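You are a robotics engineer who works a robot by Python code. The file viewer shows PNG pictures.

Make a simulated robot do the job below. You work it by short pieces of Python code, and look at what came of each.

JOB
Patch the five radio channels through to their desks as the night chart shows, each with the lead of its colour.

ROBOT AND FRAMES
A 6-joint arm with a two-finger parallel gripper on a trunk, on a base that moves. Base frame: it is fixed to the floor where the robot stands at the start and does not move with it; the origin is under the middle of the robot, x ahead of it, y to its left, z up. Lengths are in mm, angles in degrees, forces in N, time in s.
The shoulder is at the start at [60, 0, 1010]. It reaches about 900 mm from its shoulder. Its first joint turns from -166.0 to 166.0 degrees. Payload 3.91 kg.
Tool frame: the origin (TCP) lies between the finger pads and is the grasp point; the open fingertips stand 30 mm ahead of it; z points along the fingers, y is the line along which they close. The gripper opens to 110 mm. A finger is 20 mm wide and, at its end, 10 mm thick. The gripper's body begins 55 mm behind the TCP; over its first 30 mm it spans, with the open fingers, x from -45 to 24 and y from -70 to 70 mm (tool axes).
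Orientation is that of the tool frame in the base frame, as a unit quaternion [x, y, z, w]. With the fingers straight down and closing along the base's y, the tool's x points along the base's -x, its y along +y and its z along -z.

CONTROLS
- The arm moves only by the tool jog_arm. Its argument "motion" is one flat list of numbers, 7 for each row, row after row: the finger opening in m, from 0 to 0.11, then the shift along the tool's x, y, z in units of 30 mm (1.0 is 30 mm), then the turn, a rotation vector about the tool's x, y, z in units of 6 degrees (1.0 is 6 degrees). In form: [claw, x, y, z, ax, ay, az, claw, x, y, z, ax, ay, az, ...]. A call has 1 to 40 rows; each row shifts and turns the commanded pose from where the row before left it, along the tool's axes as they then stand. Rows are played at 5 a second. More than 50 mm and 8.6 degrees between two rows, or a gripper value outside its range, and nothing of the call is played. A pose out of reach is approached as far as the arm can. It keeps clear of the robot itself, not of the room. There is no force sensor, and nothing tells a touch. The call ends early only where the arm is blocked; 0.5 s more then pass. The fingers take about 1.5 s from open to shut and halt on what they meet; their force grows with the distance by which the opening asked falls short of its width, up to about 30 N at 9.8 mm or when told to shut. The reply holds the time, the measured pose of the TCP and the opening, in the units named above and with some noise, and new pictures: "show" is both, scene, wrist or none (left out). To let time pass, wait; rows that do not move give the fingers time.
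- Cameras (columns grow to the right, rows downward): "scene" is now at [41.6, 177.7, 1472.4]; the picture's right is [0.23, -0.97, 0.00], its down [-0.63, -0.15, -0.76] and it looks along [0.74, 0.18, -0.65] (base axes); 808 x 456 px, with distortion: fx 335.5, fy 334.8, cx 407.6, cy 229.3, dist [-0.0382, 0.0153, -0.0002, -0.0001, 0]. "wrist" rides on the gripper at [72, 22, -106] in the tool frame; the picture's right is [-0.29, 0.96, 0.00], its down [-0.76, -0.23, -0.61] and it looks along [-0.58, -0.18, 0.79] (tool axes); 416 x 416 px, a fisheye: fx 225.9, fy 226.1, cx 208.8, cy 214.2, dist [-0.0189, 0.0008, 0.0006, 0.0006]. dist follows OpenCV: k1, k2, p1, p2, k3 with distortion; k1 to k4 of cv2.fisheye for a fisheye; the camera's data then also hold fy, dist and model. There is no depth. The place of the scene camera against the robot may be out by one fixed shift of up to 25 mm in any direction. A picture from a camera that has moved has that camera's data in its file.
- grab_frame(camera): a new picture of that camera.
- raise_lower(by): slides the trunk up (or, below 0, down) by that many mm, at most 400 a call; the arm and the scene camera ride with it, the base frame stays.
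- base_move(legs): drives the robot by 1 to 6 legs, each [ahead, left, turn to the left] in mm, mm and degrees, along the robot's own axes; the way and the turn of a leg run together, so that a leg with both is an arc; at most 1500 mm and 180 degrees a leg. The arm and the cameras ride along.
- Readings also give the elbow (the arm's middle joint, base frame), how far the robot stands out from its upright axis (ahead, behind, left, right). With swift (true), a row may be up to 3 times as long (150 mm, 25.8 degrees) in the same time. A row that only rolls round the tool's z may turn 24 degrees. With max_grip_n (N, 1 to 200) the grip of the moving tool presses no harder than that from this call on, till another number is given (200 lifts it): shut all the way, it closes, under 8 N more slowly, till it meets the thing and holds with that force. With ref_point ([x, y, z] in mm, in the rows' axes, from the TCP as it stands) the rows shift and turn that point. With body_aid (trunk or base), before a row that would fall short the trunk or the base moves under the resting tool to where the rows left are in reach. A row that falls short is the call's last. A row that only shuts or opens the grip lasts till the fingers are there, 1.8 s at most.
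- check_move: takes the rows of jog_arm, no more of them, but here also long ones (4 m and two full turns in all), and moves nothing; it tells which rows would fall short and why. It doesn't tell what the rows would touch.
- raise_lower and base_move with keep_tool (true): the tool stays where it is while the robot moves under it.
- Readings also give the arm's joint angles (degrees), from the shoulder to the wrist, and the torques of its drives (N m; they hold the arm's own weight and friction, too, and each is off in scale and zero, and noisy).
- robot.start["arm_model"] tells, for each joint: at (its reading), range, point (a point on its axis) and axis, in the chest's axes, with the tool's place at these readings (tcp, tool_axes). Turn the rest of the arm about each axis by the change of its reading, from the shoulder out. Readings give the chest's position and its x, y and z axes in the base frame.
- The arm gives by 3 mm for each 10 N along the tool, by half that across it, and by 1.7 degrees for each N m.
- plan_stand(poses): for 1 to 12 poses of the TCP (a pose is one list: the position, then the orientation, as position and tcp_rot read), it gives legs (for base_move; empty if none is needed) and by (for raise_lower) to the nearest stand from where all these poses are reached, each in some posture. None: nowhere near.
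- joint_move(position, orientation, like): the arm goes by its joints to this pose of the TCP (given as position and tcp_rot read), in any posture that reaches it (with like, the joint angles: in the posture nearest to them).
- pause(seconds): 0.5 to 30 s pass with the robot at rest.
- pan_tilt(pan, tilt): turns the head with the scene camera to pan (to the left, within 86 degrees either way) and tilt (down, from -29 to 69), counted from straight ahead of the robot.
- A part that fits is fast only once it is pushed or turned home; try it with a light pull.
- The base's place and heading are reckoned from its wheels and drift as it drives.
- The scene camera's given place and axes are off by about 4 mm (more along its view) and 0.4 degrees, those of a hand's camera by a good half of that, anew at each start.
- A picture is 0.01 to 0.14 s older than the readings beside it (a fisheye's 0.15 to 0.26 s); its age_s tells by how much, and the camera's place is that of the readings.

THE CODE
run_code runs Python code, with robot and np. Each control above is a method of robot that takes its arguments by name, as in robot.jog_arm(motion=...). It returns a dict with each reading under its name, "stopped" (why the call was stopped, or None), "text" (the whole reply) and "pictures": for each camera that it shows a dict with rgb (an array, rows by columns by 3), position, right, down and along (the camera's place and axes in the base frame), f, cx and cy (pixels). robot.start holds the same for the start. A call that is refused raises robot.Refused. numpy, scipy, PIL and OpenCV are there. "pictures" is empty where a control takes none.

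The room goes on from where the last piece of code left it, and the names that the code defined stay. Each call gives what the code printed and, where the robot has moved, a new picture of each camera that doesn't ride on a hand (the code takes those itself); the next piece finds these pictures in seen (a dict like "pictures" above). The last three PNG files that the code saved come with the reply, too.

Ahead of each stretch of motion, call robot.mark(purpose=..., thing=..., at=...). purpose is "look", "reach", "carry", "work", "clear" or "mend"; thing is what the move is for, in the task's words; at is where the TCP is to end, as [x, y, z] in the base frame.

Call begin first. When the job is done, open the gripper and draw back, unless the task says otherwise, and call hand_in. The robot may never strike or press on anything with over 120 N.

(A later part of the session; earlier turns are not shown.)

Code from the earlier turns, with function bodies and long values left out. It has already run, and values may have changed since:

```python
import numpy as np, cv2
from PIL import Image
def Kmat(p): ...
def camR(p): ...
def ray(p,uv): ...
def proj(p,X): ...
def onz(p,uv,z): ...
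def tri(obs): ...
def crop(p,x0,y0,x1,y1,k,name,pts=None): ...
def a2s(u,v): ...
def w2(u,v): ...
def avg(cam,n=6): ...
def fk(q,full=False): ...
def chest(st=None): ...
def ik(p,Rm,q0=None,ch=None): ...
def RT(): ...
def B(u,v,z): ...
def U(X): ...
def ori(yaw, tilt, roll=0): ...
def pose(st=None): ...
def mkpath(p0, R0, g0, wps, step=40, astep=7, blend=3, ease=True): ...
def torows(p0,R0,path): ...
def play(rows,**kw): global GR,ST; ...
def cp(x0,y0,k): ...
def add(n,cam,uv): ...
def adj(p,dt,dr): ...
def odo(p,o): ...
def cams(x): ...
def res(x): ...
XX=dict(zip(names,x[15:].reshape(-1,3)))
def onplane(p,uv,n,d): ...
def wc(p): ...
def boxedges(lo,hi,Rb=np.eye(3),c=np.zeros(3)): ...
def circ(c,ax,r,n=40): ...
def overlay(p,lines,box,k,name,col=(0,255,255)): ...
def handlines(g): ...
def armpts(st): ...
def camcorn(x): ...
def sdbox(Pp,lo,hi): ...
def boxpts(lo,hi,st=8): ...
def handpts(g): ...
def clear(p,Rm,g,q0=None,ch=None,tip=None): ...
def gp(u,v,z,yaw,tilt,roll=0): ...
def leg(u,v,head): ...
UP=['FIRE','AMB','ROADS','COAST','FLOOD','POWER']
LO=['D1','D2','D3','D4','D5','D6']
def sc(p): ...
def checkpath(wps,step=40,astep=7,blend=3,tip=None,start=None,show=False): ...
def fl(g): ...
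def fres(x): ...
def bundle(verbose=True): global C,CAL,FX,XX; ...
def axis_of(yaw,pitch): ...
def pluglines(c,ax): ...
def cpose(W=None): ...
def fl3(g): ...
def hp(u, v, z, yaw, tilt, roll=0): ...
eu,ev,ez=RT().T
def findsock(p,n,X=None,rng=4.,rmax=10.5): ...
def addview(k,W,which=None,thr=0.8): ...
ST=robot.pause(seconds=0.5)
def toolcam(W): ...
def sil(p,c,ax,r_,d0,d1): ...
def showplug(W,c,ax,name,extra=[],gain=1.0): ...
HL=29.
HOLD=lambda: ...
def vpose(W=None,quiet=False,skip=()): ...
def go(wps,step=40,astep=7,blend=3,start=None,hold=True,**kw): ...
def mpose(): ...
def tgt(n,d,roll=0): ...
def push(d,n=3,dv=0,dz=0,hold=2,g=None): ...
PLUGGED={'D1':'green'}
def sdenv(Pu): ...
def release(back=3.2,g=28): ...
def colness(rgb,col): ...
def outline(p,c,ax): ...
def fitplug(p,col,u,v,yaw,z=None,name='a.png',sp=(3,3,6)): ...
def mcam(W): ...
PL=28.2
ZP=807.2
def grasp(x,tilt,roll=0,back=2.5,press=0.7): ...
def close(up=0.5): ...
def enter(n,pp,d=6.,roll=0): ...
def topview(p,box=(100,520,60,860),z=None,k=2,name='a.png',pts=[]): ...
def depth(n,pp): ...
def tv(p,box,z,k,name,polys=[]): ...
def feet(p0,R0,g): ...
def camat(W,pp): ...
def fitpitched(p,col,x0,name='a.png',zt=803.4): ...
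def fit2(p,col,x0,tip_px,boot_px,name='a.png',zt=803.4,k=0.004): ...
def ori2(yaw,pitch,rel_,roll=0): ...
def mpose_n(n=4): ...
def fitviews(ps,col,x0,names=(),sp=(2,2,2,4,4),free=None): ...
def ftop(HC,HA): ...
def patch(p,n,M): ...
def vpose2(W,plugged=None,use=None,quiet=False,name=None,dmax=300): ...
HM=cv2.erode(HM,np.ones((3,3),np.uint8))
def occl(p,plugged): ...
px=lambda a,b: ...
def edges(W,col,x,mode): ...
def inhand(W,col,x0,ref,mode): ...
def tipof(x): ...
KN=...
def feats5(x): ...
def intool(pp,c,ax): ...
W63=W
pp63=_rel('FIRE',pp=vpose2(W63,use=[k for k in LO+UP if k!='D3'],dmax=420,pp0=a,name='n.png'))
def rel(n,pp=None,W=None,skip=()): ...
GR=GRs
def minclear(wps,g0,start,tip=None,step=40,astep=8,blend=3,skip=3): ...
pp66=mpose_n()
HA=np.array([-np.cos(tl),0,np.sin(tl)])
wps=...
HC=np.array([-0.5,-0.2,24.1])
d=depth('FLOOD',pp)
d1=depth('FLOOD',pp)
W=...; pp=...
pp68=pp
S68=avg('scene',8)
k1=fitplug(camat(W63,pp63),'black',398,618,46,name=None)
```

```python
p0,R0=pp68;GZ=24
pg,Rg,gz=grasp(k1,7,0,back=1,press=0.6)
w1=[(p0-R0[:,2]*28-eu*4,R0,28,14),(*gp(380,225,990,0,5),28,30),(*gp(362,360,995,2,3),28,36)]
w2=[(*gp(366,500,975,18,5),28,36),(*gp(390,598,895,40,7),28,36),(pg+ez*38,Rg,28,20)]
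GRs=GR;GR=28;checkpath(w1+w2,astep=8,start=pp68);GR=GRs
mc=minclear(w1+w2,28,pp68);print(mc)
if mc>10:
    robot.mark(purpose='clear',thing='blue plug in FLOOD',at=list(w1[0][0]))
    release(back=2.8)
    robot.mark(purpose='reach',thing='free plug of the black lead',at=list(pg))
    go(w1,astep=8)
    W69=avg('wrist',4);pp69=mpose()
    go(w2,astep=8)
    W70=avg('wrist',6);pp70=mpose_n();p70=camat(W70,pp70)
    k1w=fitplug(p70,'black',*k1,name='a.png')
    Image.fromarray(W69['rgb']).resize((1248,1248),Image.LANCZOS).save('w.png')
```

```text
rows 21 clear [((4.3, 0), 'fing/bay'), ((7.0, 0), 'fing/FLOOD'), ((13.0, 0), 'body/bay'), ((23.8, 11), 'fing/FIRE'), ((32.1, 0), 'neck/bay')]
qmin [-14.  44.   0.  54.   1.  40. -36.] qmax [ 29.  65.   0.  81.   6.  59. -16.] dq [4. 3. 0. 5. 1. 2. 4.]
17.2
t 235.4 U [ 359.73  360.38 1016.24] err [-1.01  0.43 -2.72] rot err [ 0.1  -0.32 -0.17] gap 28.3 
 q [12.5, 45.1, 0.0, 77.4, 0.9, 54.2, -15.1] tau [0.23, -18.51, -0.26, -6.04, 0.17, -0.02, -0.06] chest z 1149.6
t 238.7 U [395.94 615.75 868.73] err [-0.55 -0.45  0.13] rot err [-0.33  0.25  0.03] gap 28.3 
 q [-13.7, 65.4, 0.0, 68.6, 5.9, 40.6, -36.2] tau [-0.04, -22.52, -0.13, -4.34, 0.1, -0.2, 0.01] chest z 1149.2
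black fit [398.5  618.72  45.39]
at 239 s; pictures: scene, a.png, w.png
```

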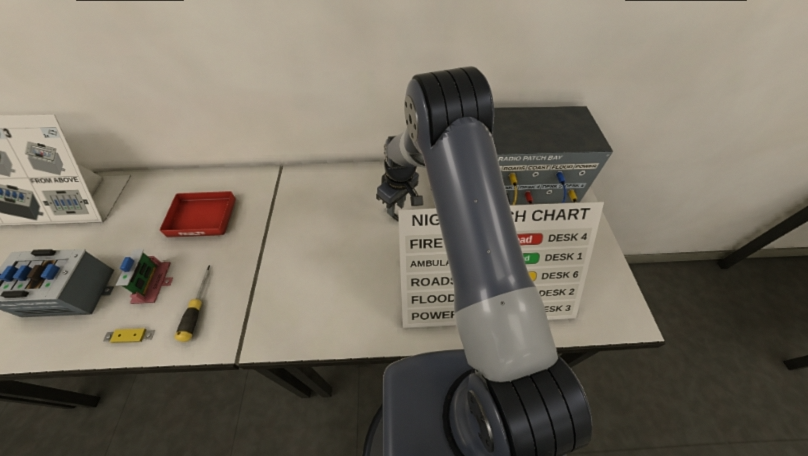

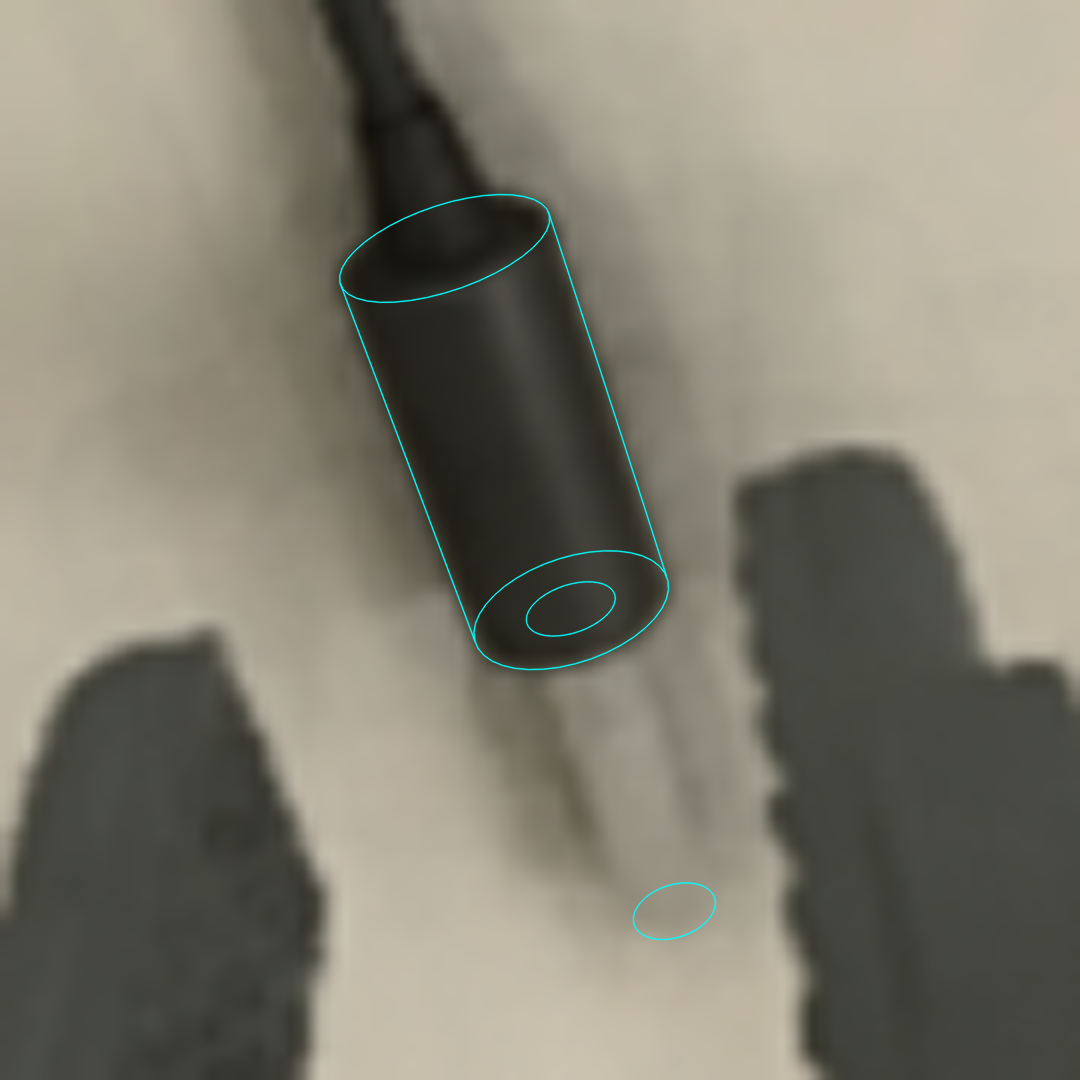

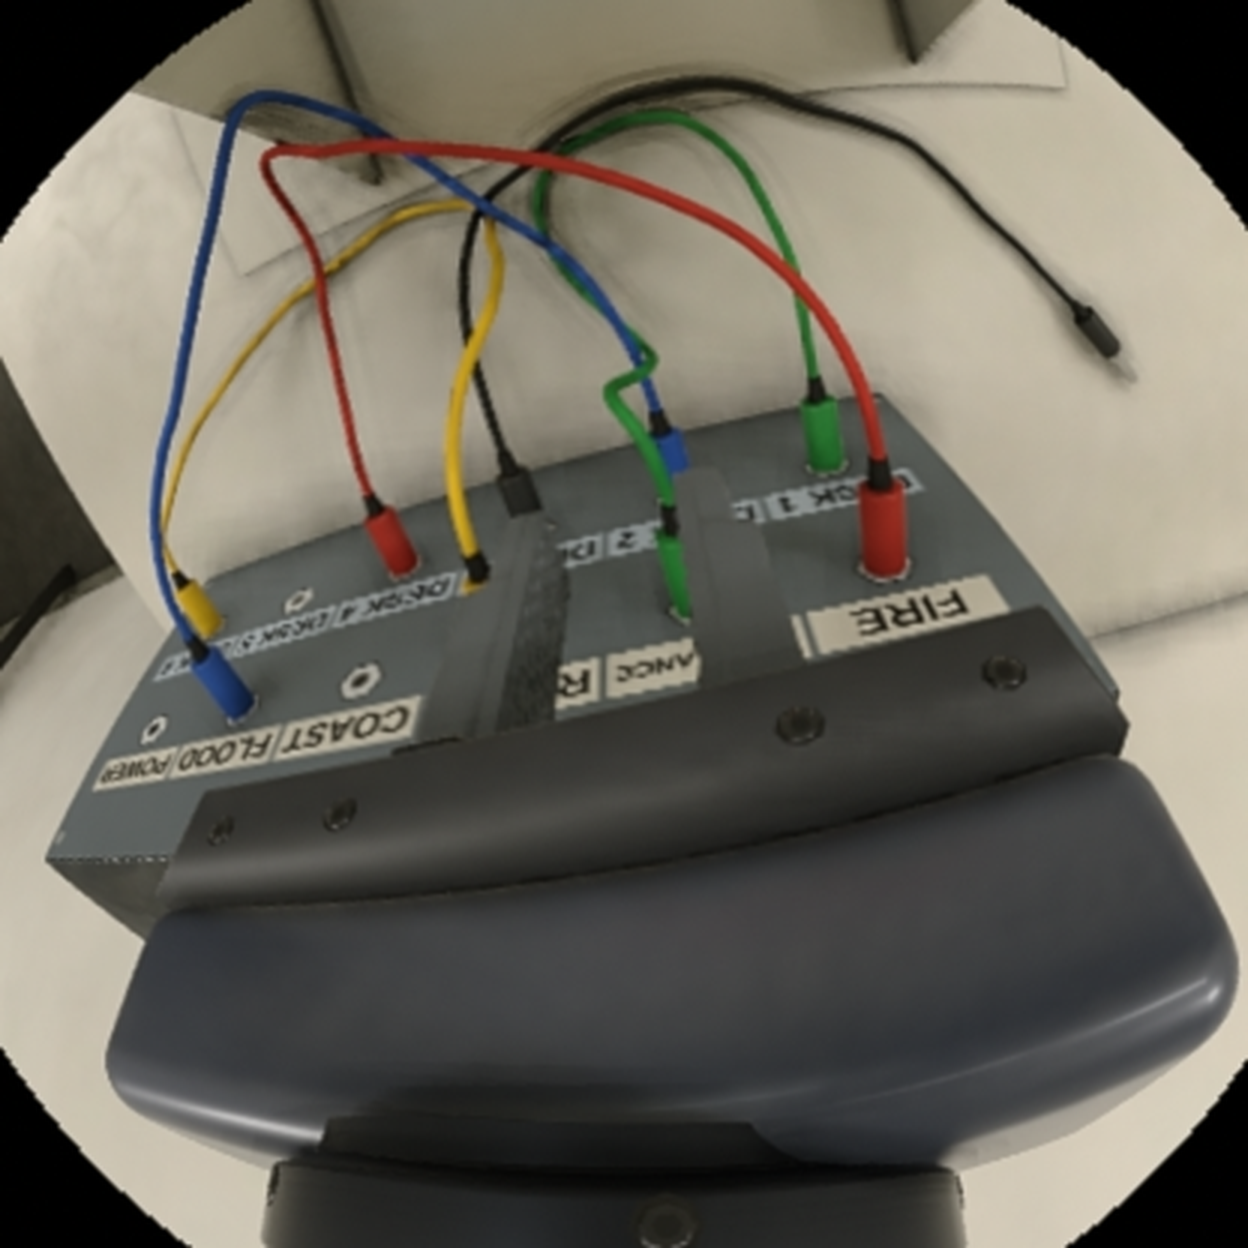

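```python
pg,Rg,gz=grasp(k1w,7,0,back=1,press=0.6);print(U(pg),gz,clear(pg,Rg,24,ST['joint angles'])[2][:2])
go([(pg+ez*10,Rg,24,14),(pg,Rg,23,5)],blend=2,start=pp70)
W71=avg('wrist',6);pp71=mpose_n();p71=camat(W71,pp71)
xf=fitplug(p71,'black',*k1w)
xin=intool(pp71,B(xf[0],xf[1],ZP),axis_of(xf[2],0))
print('handle in tool',xin,U(pp71[0]))
```

```text
[395.73 615.91 830.6 ] 24.175276830817115 [(38.4, 'fore2/gus'), (49.4, 'fore/gus')]
t 240.6 U [395.81 616.87 831.49] err [0.09 0.96 0.89] rot err [0.12 0.14 0.14] gap 24.2 
 q [-13.9, 70.0, 0.0, 67.1, 5.8, 37.0, -35.6] tau [0.72, -21.65, -0.22, -4.03, -0.05, -0.21, -0.02] chest z 1149.2
black fit [399.06 619.33  45.35]
handle in tool [-1.1  24.6   6.86 -0.53 -0.11] [395.81 616.87 831.49]
at 241 s; pictures: scene, a.png
```

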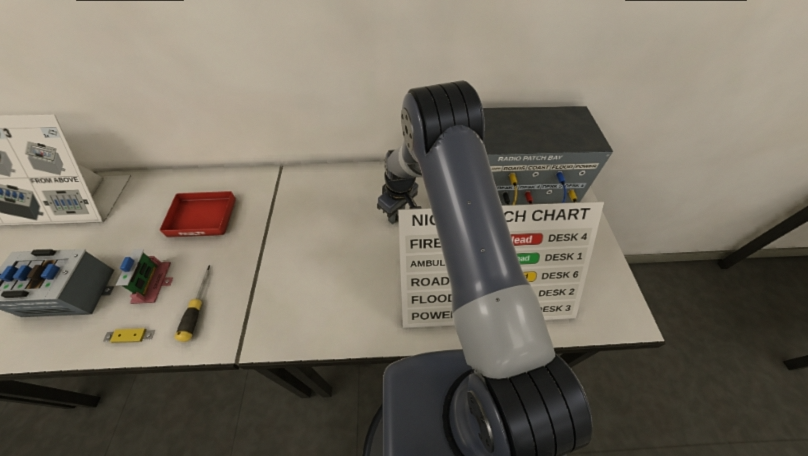

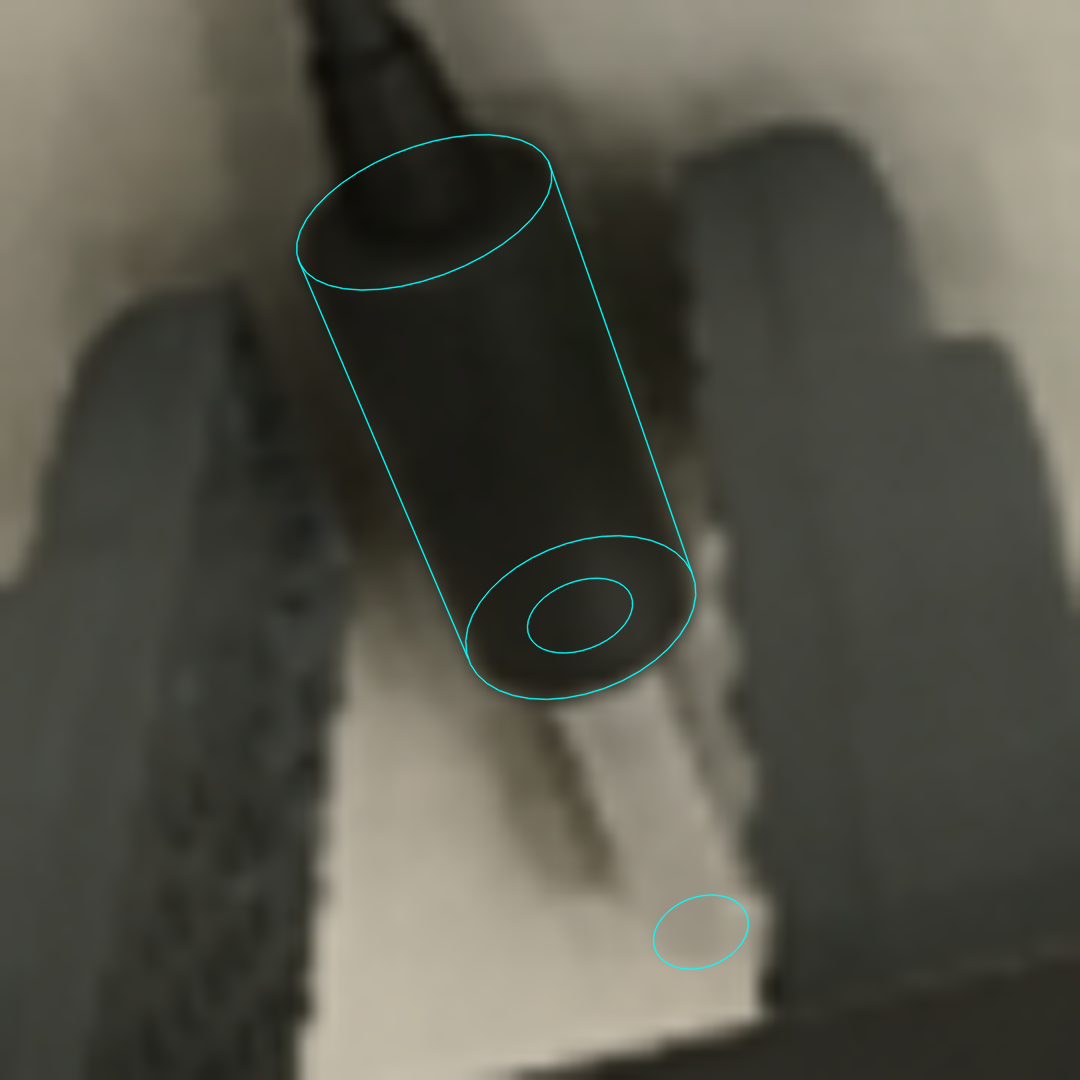

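```python
R1=pp71[1]
t=(R1.T@(ez*0.2)+[0,-0.3,0])/30
play([[0.016,*t,0,0,0],[0,0,0,0,0,0,0],[0,0,0,0,0,0,0]])
pp72=mpose_n();print('gap',ST['finger_gap'],U(pp72[0]),ST['joint torques'])
W72=avg('wrist',10)
print(intool(pp72,B(xf[0],xf[1],ZP),axis_of(xf[2],0)))
tl=np.radians(7);HA=np.array([-np.cos(tl),0,np.sin(tl)]);HC=np.array([-1.0,-0.2,24.4]);GZ=24.3;TIP=HC+HA*(HL/2+PL)
showplug(W72,HC,HA,'a.png',gain=1.8)
wps=[(*gp(395,612,836,44,7),0,12),(*gp(372,562,920,28,7),0,28),(*gp(363,475,985,6,7),0,32),(*gp(363,290,986,0.5,7),0,32),(*gp(365,170,980,0.5,7),0,24),(*gp(368,122,955,0.5,7),0,16),(*tgt('POWER',-9),0,7)]
checkpath(wps,astep=8,tip=TIP,start=pp72)
```

```text
gap 13.8 [396.47 617.15 831.48] [-0.04, -22.49, -0.14, -4.4, 0.09, -0.17, 0.0]
[-0.37 24.51  7.04 -0.15 -0.09]
rows 29 clear [((3.8, 28), 'pin/bay'), ((14.1, 8), 'body/bay'), ((19.7, 22), 'fing/FLOOD'), ((23.3, 21), 'pin/FLOOD'), ((24.2, 8), 'cam/chart')]
qmin [-14.  43.   0.  52.   1.  37. -39.] qmax [36. 70.  0. 83.  6. 59. -9.] dq [4. 4. 0. 3. 1. 2. 4.]
at 242 s; pictures: scene, a.png
```

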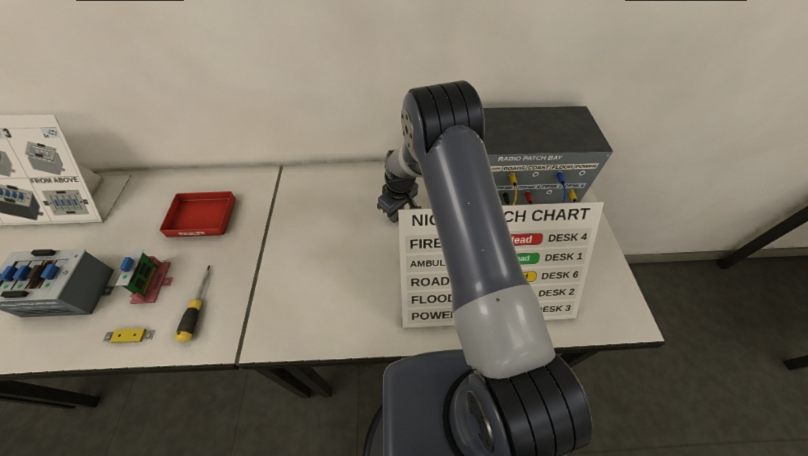

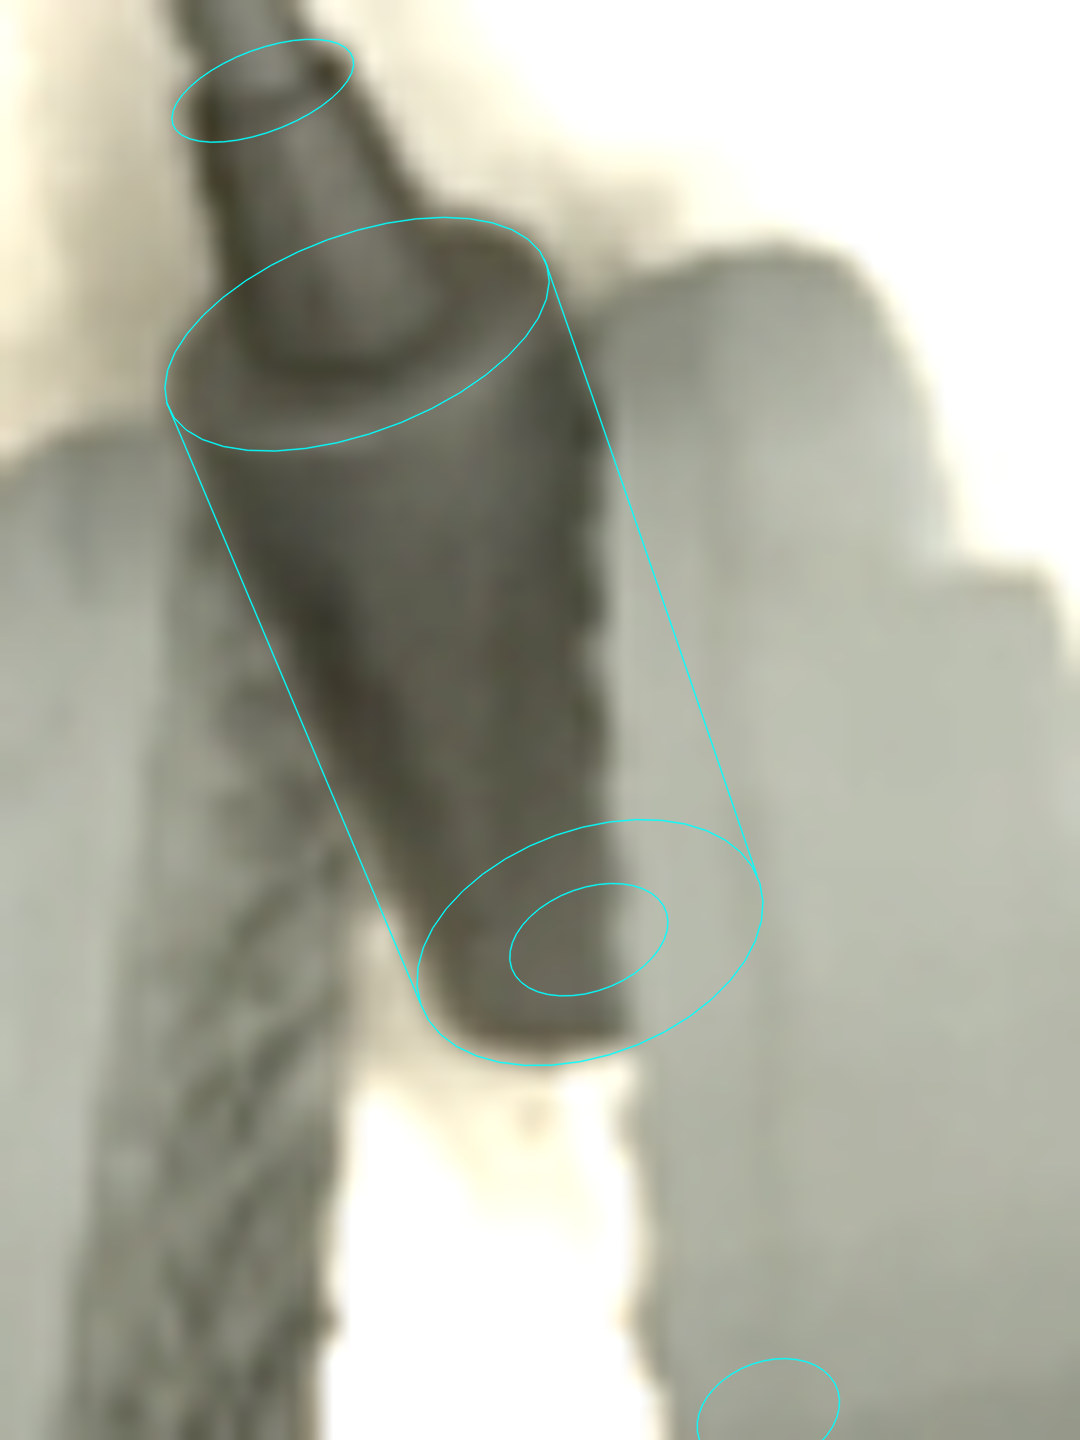

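```python
HC=np.array([-0.8,-0.2,24.5]);TIP=HC+HA*(HL/2+PL);wps[-1]=(*tgt('POWER',-9),0,7)
robot.mark(purpose='carry',thing='black lead plug to POWER',at=list(wps[-1][0]))
go(wps,astep=8,start=pp72)
W=avg('wrist',8);W73=W
pp=rel('POWER',W=W)
Image.fromarray(W['rgb']).resize((1040,1040),Image.LANCZOS).save('w.png')
showplug(W,HC,HA,'a.png',gain=1.6)
```

```text
t 248.3 U [369.04 115.55 966.98] err [ 0.31 -1.7  -1.43] rot err [ 0.2   0.05 -0.19] gap 13.8 
 q [35.9, 63.0, 0.0, 52.2, 4.6, 59.1, -38.6] tau [0.15, -23.86, 0.1, -6.44, 0.07, -0.18, -0.03] chest z 1150.7
{'D3': (669, 0.75), 'D4': (692, 0.84), 'D5': (1789, 0.97), 'COAST': (1789, 0.99)} corr [1.86 2.24 0.52] [ 0.16  0.09 -0.15] sd [0.2  0.24 0.15]
tip-POWER [-6.99  1.15 -1.43] yaw 0.29 pitch -0.25
at 248 s; pictures: scene, n.png, w.png, a.png
```

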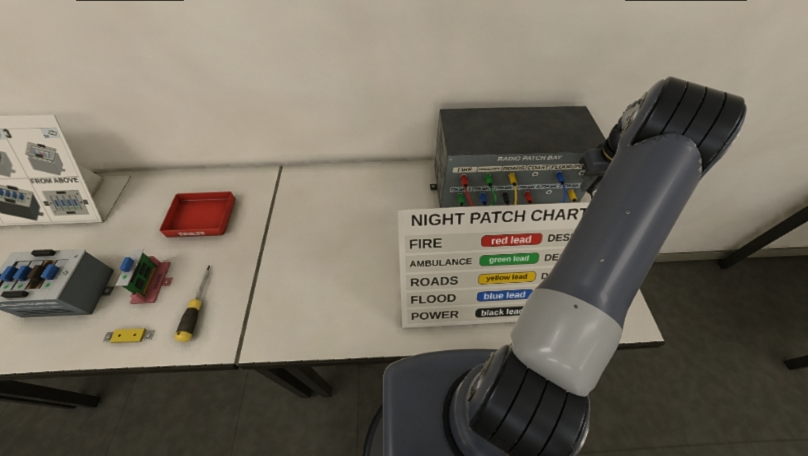

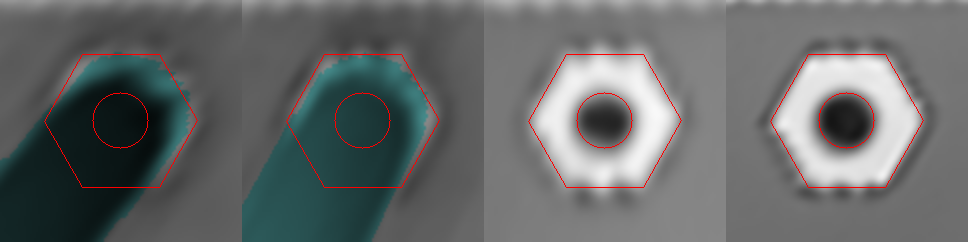

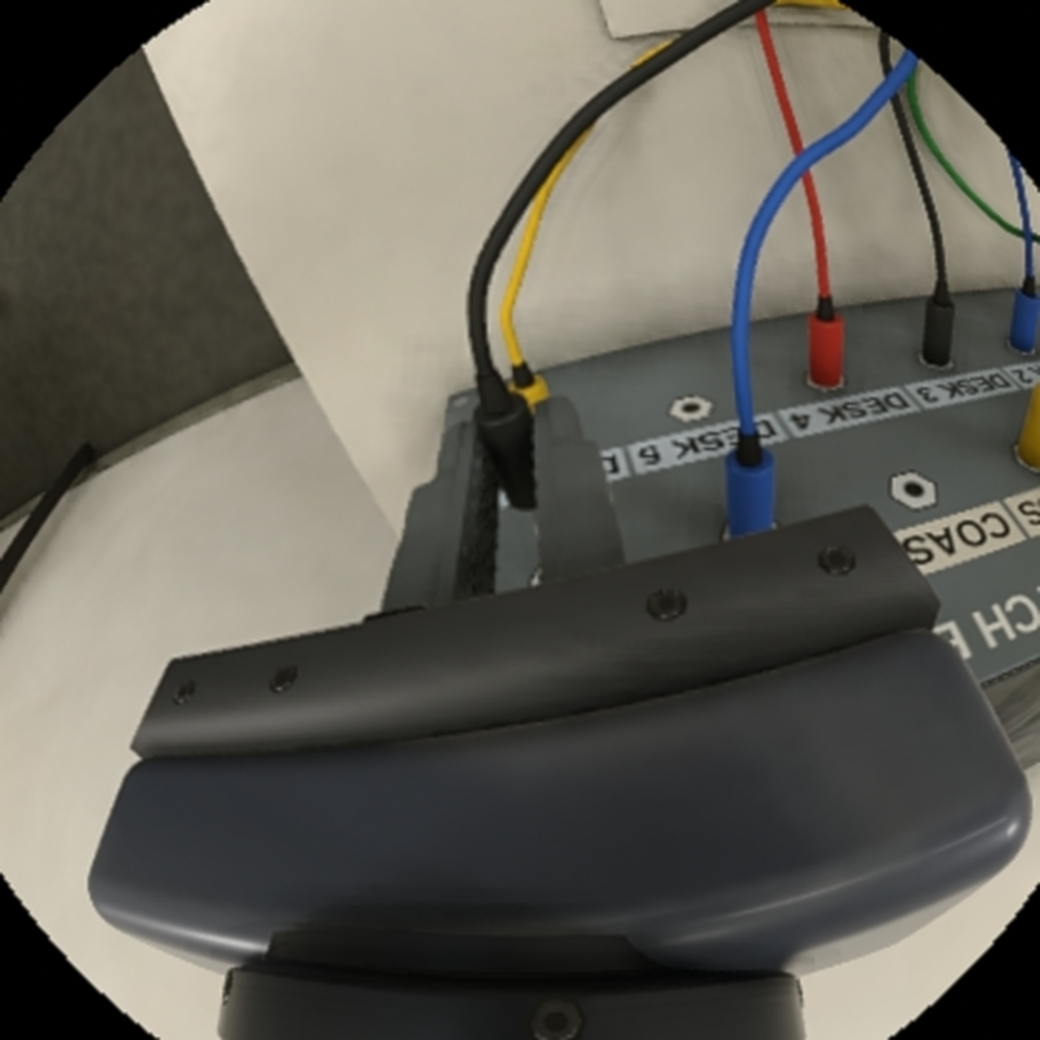

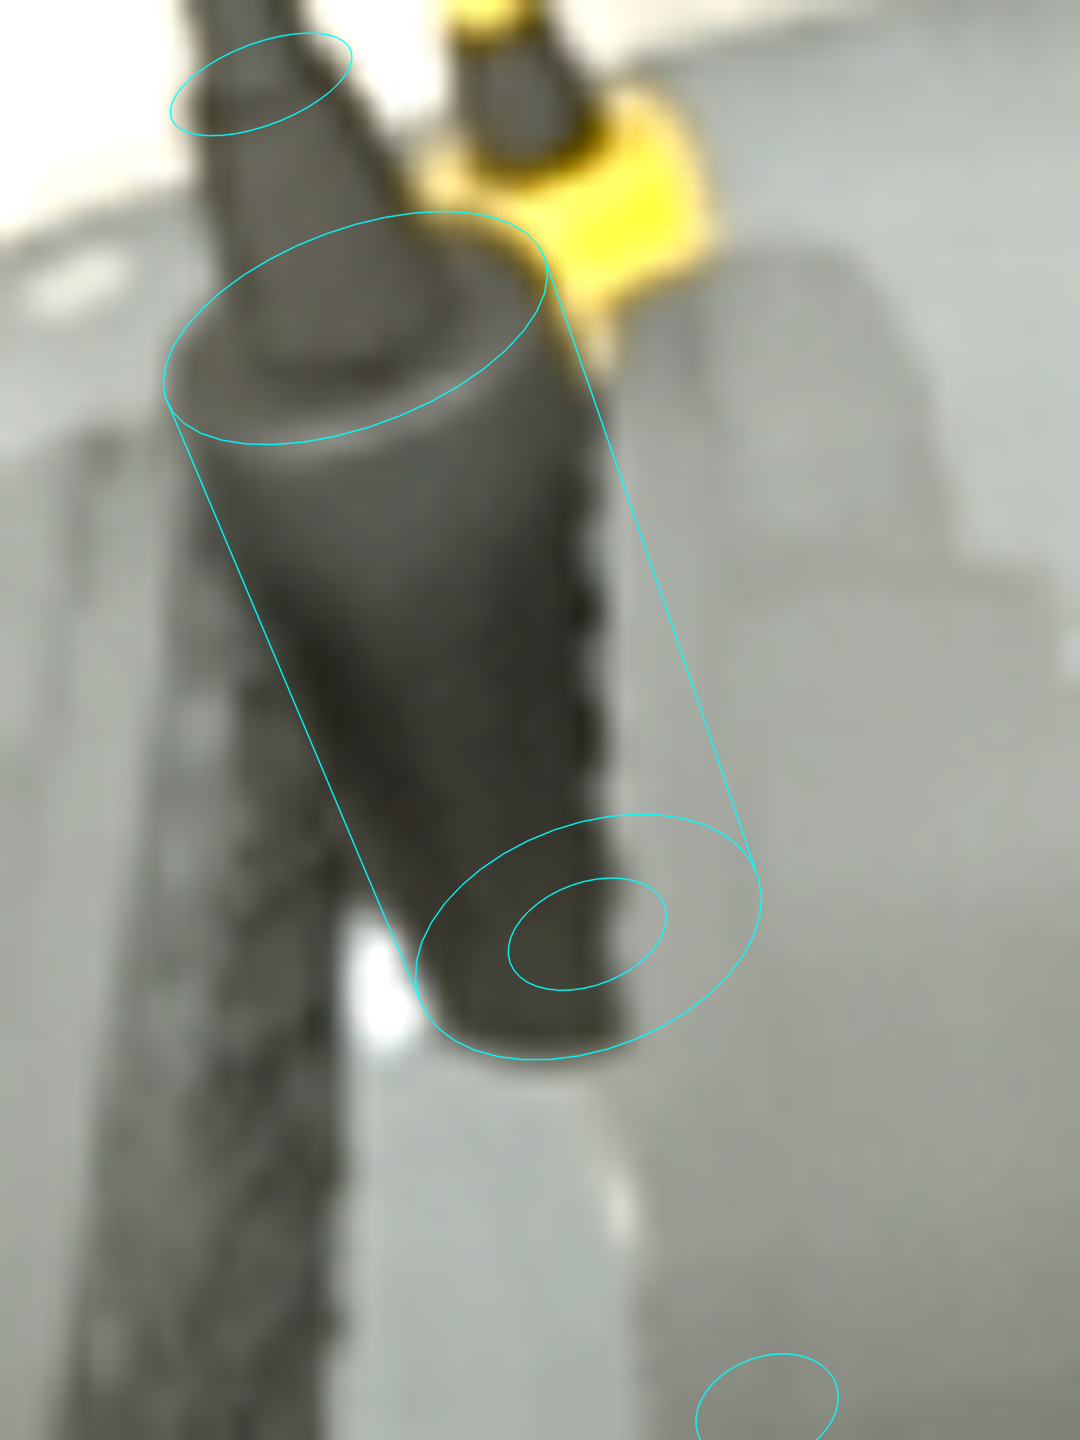

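```python
robot.mark(purpose='work',thing='black plug into POWER',at=list(tgt('POWER',28)[0]))
W,pp=enter('POWER',pp)
showplug(W,HC,HA,'a.png',gain=1.6)
```

```text
t 250.2 U [382.59 114.36 968.  ] err [-1.13 -3.36 -0.41] rot err [-0.05 -0.01  0.34] gap 13.8 
 q [35.3, 64.6, 0.0, 48.5, 4.7, 61.2, -37.4] tau [-1.69, -24.85, -0.2, -6.26, 0.29, 0.2, -0.07] chest z 1150.7
{'D3': (670, 0.75), 'D4': (687, 0.79), 'D5': (1789, 0.97), 'COAST': (1789, 0.99), 'FLOOD': (735, 0.93), 'POWER': (401, 0.99)} corr [0.96 2.92 0.34] [-0.02  0.26  0.04] sd [0.14 0.11 0.09]
tip-POWER [6.23 0.21 0.04] yaw -0.16 pitch 0.03
at 250 s; pictures: scene, n.png, a.png
```

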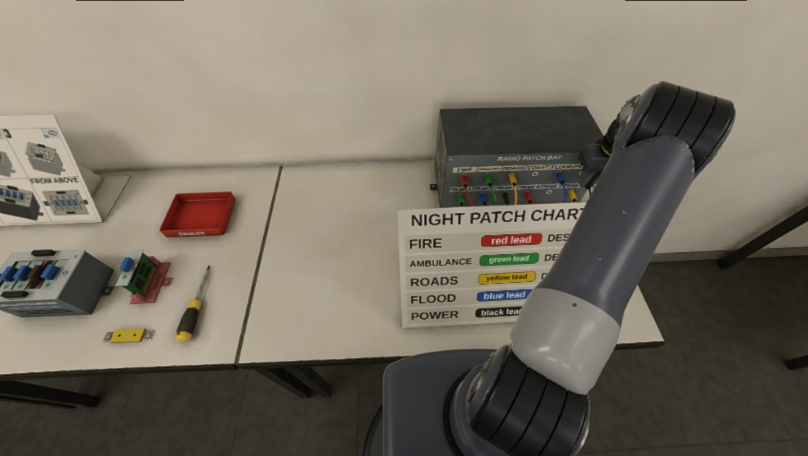

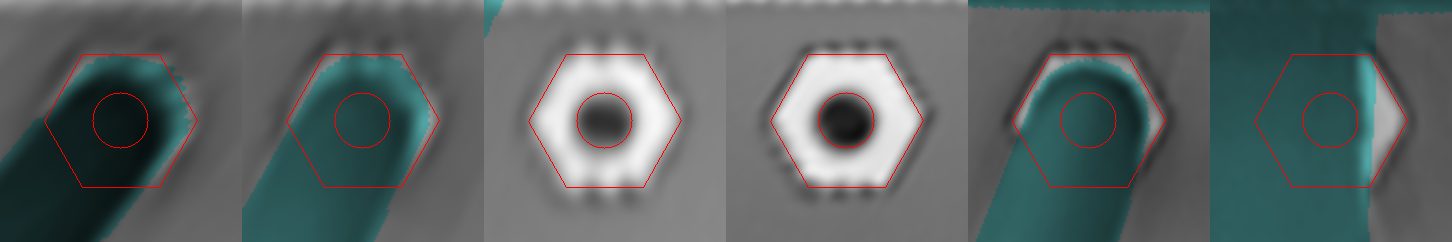

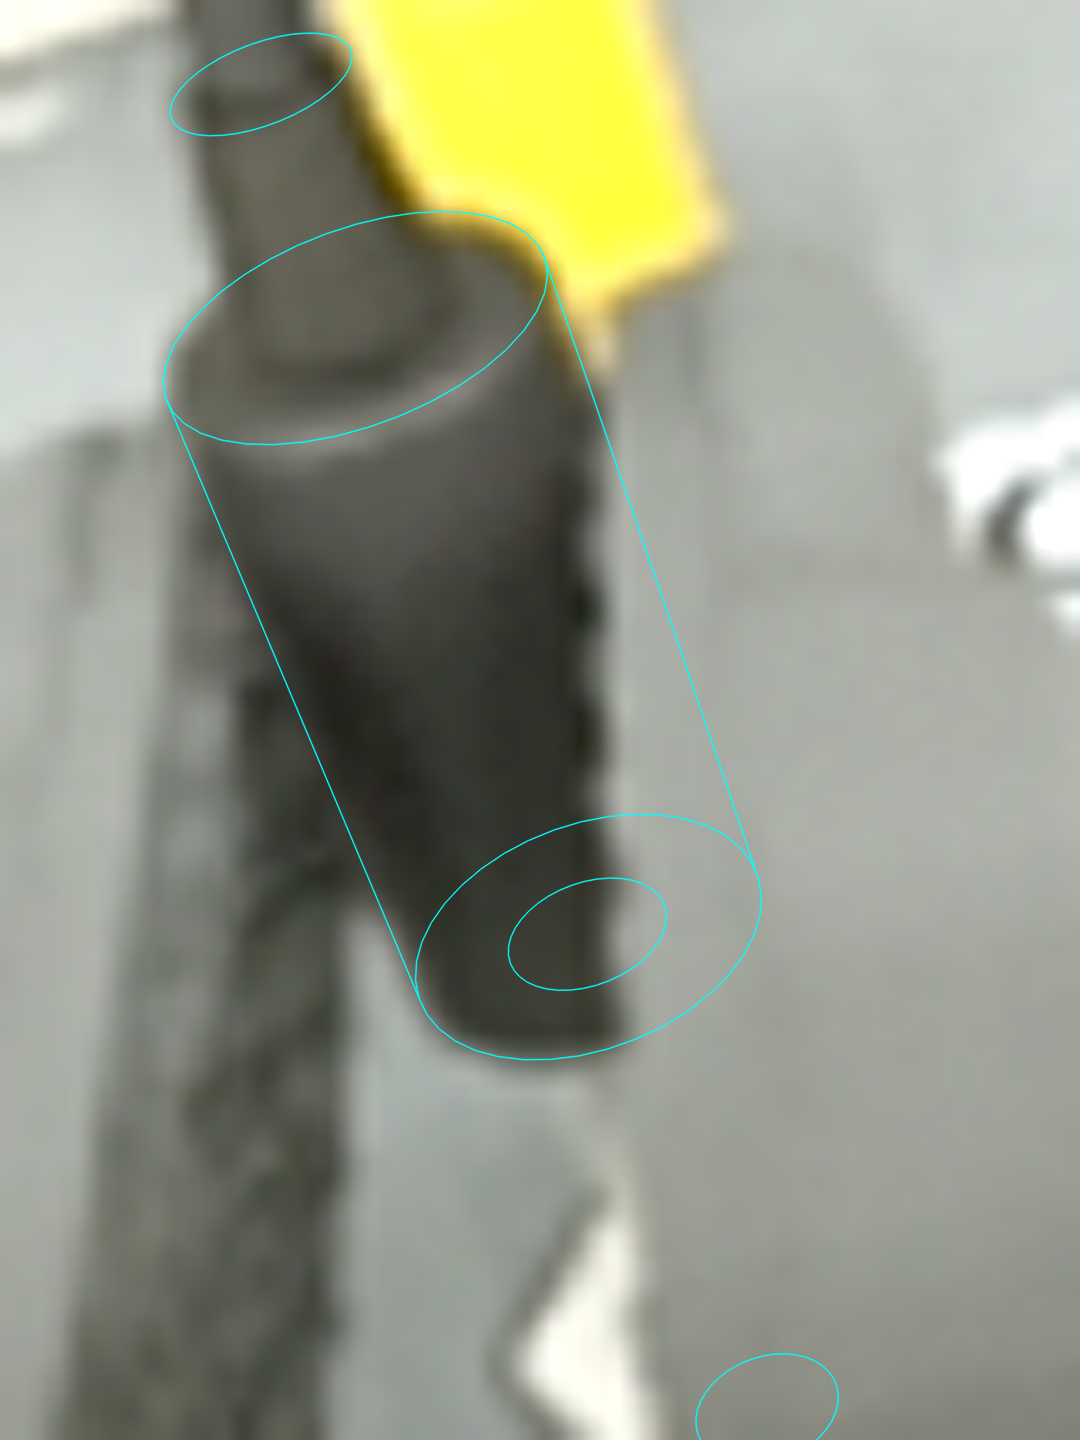

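```python
d=depth('POWER',pp)
push(31.4,n=7,dz=-0.5*d[2],dv=0.5*(0.4-d[1]))
PLUGGED['POWER']='black'
W=avg('wrist',4);pp=rel('POWER',W=W);d1=depth('POWER',pp)
showplug(W,HC,HA,'a.png',gain=1.6)
if d1[0]>26.5:
    push(-12.5,n=3)
    W=avg('wrist',6);pp=rel('POWER',W=W)
W74=W;pp74=pp
Image.fromarray(W['rgb']).resize((1040,1040),Image.LANCZOS).save('w.png')
p0,R0=pp74
wps=[(p0-R0[:,2]*28-eu*4,R0,28,14),(*gp(380,165,1000,0,4),34,30),(*gp(352,255,1075,0,-4),40,30)]
GRs=GR;GR=28;checkpath(wps,astep=8,start=pp74);GR=GRs
pf=camat(W74,wps[-1][:2]);
for n in LO+UP:
    uv=proj(pf,XX[n]-eu*15);print(n,uv.round(0),HM[int(np.clip(uv[1]*2.5,0,1039)),int(np.clip(uv[0]*2.5,0,1039))],end='; ')
```

```text
t 252.1 gap 13.8 tau [-8.16, -27.21, -0.02, -12.51, 2.86, -4.09, 0.04]
{'D5': (1789, 0.96), 'D6': (363, 0.85), 'COAST': (1789, 0.98), 'FLOOD': (748, 0.9)} corr [ 0.8   2.54 -1.32] [-0.01 -0.08  0.15] sd [0.15 0.14 0.08]
tip-POWER [27.9   0.21 -0.26] yaw -0.27 pitch -0.99
t 253.2 gap 13.8 tau [-0.78, -25.11, 0.0, -5.25, 0.42, 0.79, -0.13]
{'D4': (682, 0.8), 'D5': (1789, 0.96), 'COAST': (1789, 0.98), 'FLOOD': (752, 0.92), 'POWER': (199, 0.94)} corr [ 0.94  1.94 -0.16] [0.05 0.05 0.03] sd [0.13 0.12 0.07]
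tip-POWER [27.98  0.23 -0.07] yaw -0.30 pitch 0.03
rows 11 clear [((4.3, 0), 'fing/bay'), ((6.8, 0), 'fing/POWER'), ((13.9, 0), 'body/bay'), ((28.7, 3), 'fing/FLOOD'), ((33.0, 0), 'neck/bay')]
qmin [ 23.  45.   0.  42.  -2.  64. -36.] qmax [ 34.  68.   0.  61.   4.  78. -22.] dq [2. 3. 0. 4. 1. 3. 2.]
D1 [325. 132.] 0; D2 [291. 139.] 0; D3 [253. 147.] 0; D4 [214. 158.] 0; D5 [177. 169.] 0; D6 [143. 180.] 0; FIRE [348. 145.] 0; AMB [308. 154.] 0; ROADS [262. 164.] 0; COAST [214. 177.] 1; FLOOD [169. 190.] 0; POWER [129. 202.] 0;
at 253 s; pictures: scene, a.png, n.png, w.png
```

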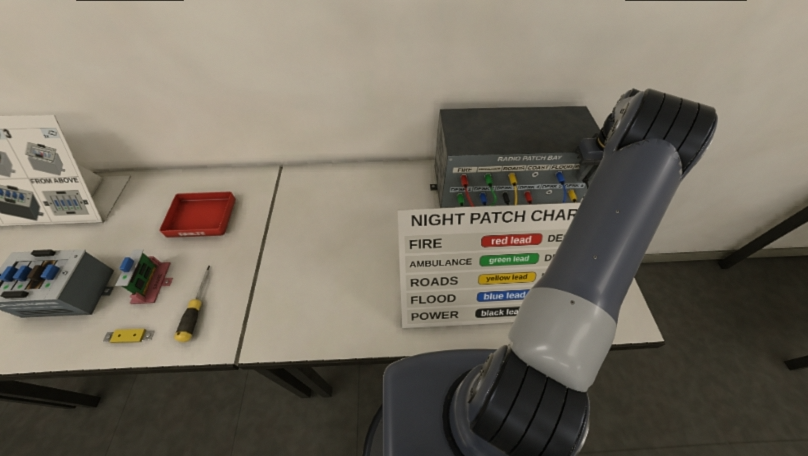

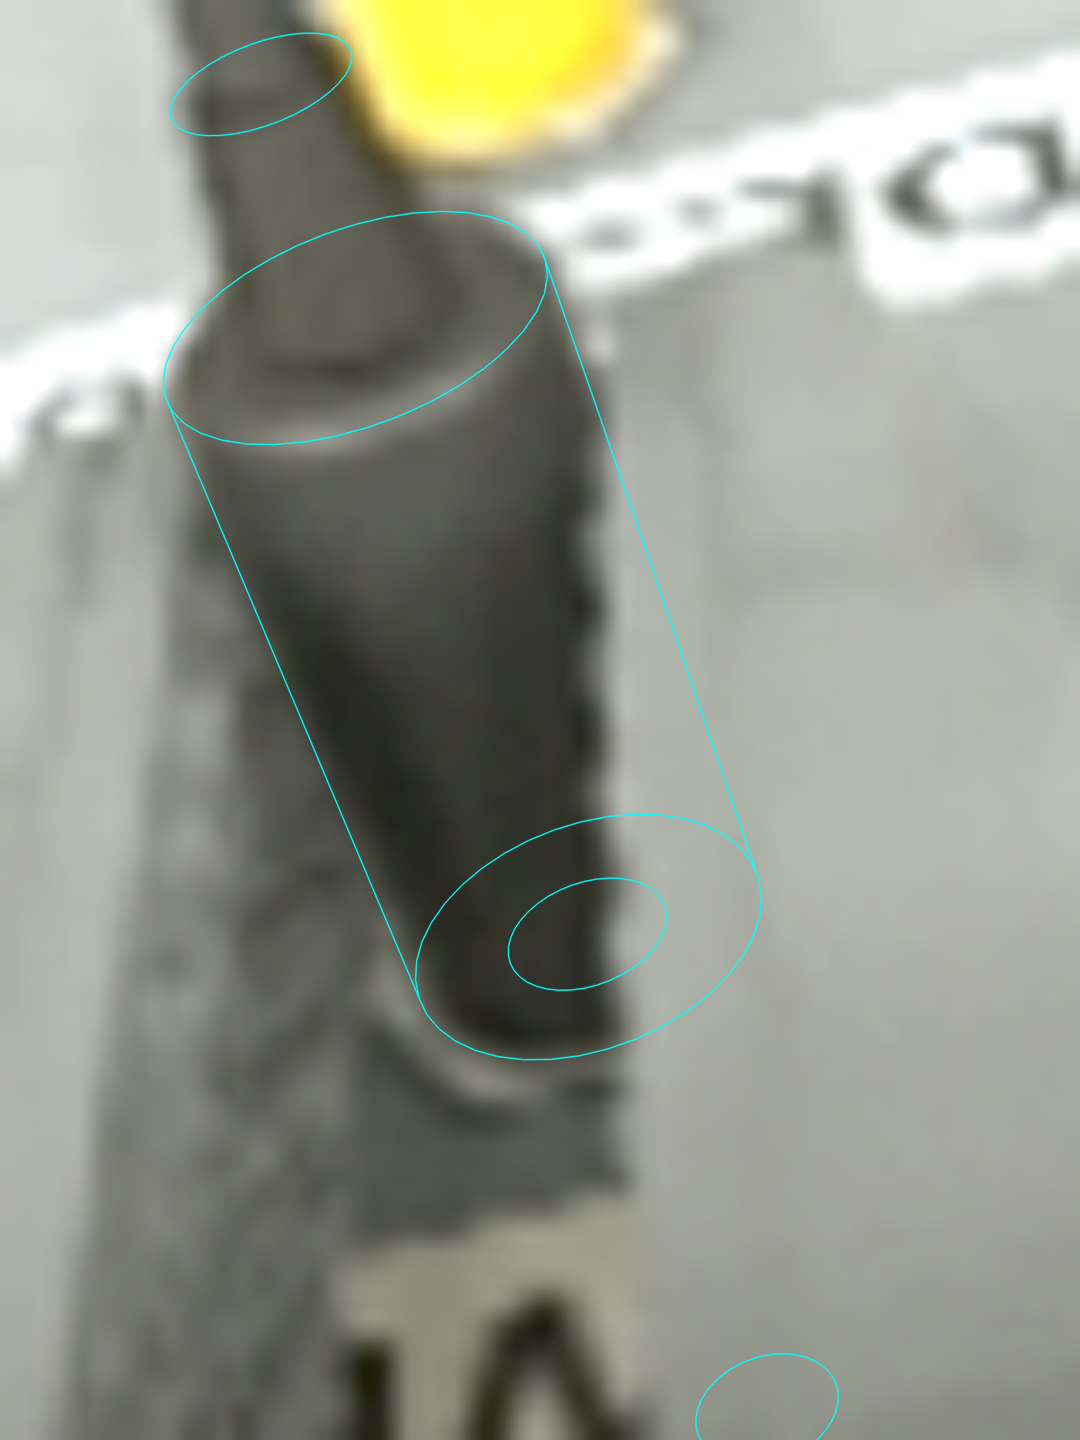

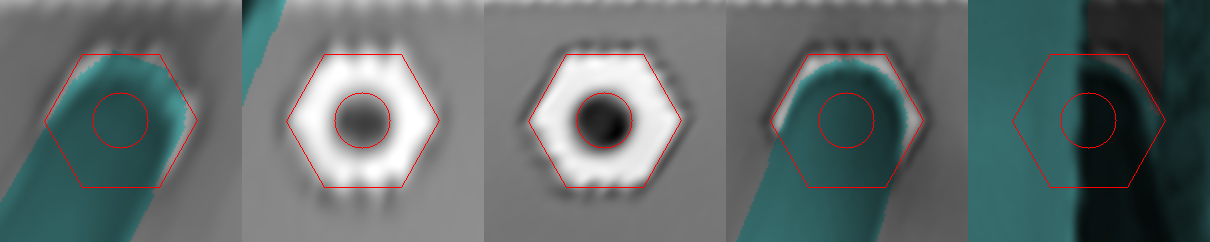

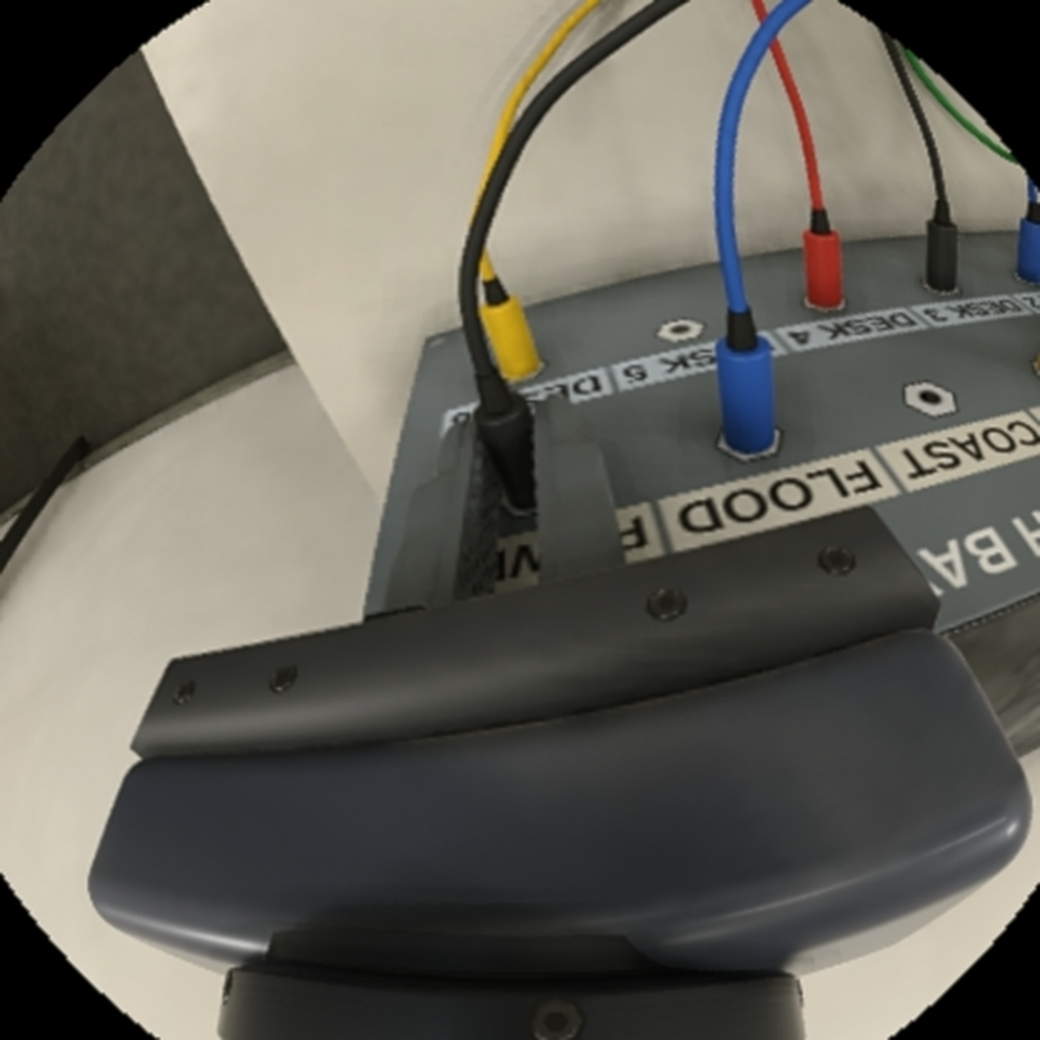

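```python
wps=[(p0-R0[:,2]*28-eu*4,R0,28,14),(*gp(380,160,1005,0,5),40,30),(*gp(345,255,1120,0,0),70,34)]
GRs=GR;GR=28;checkpath(wps,astep=8,start=pp74);GR=GRs
print(clear(*wps[-1],ST['joint angles'])[2][:4])
mc=minclear(wps,28,pp74);print(mc)
if mc>10:
    robot.mark(purpose='clear',thing='black plug in POWER',at=list(wps[-1][0]))
    release(back=2.8)
    go(wps,astep=8)
    W75=avg('wrist',12);S75=avg('scene',8)
    Image.fromarray(W75['rgb'][20:240,70:380]).resize((1550,1100),Image.LANCZOS).save('w.png')
```

```text
rows 12 clear [((4.3, 0), 'fing/bay'), ((6.8, 0), 'fing/POWER'), ((13.7, 0), 'body/bay'), ((30.0, 3), 'fing/FLOOD'), ((32.8, 0), 'neck/bay')]
qmin [ 24.  40.   0.  42.  -0.  64. -36.] qmax [ 34.  68.   0.  62.   4.  78. -23.] dq [2. 4. 0. 4. 1. 3. 2.]
Traceback (most recent call last):
  File "code155", line 4, in <module>
    print(clear(*wps[-1],ST['joint angles'])[2][:4])
          ~~~~~^^^^^^^^^^^^^^^^^^^^^^^^^^^^^
  File "code13", line 28, in clear
    ch=ch or chest();q,e=ik(p,Rm,q0,ch)
                         ~~^^^^^^^^^^^^
  File "code6", line 21, in ik
    c,Rc=ch or chest();q0=np.array(ST['joint angles'] if q0 is None else q0,float)
    ^^^^
ValueError: too many values to unpack (expected 2)
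at 253 s; pictures: none, as the robot has not moved
```

```python
print(GR,clear(wps[-1][0],wps[-1][1],70,ST['joint angles'])[2][:4])
mc=minclear(wps,28,pp74);print(mc)
if mc>10:
    robot.mark(purpose='clear',thing='black plug in POWER',at=list(wps[-1][0]))
    release(back=2.8)
    go(wps,astep=8)
    W75=avg('wrist',12);S75=avg('scene',8)
    Image.fromarray(W75['rgb'][20:240,70:380]).resize((1550,1100),Image.LANCZOS).save('w.png')
```

```text
0.0 [(107.9, 'fore/gus'), (112.4, 'cam/gus'), (117.6, 'fing/chart'), (118.3, 'fing/bay')]
16.2
t 257.9 U [ 342.44  254.34 1144.78] err [-2.56 -0.66  0.48] rot err [-0.06 -0.04 -0.34] gap 69.8 
 q [23.9, 39.6, 0.0, 62.5, 0.0, 77.9, -24.2] tau [0.46, -17.98, -0.12, -6.83, 0.06, -0.02, -0.04] chest z 1150.9
at 258 s; pictures: scene, w.png
```

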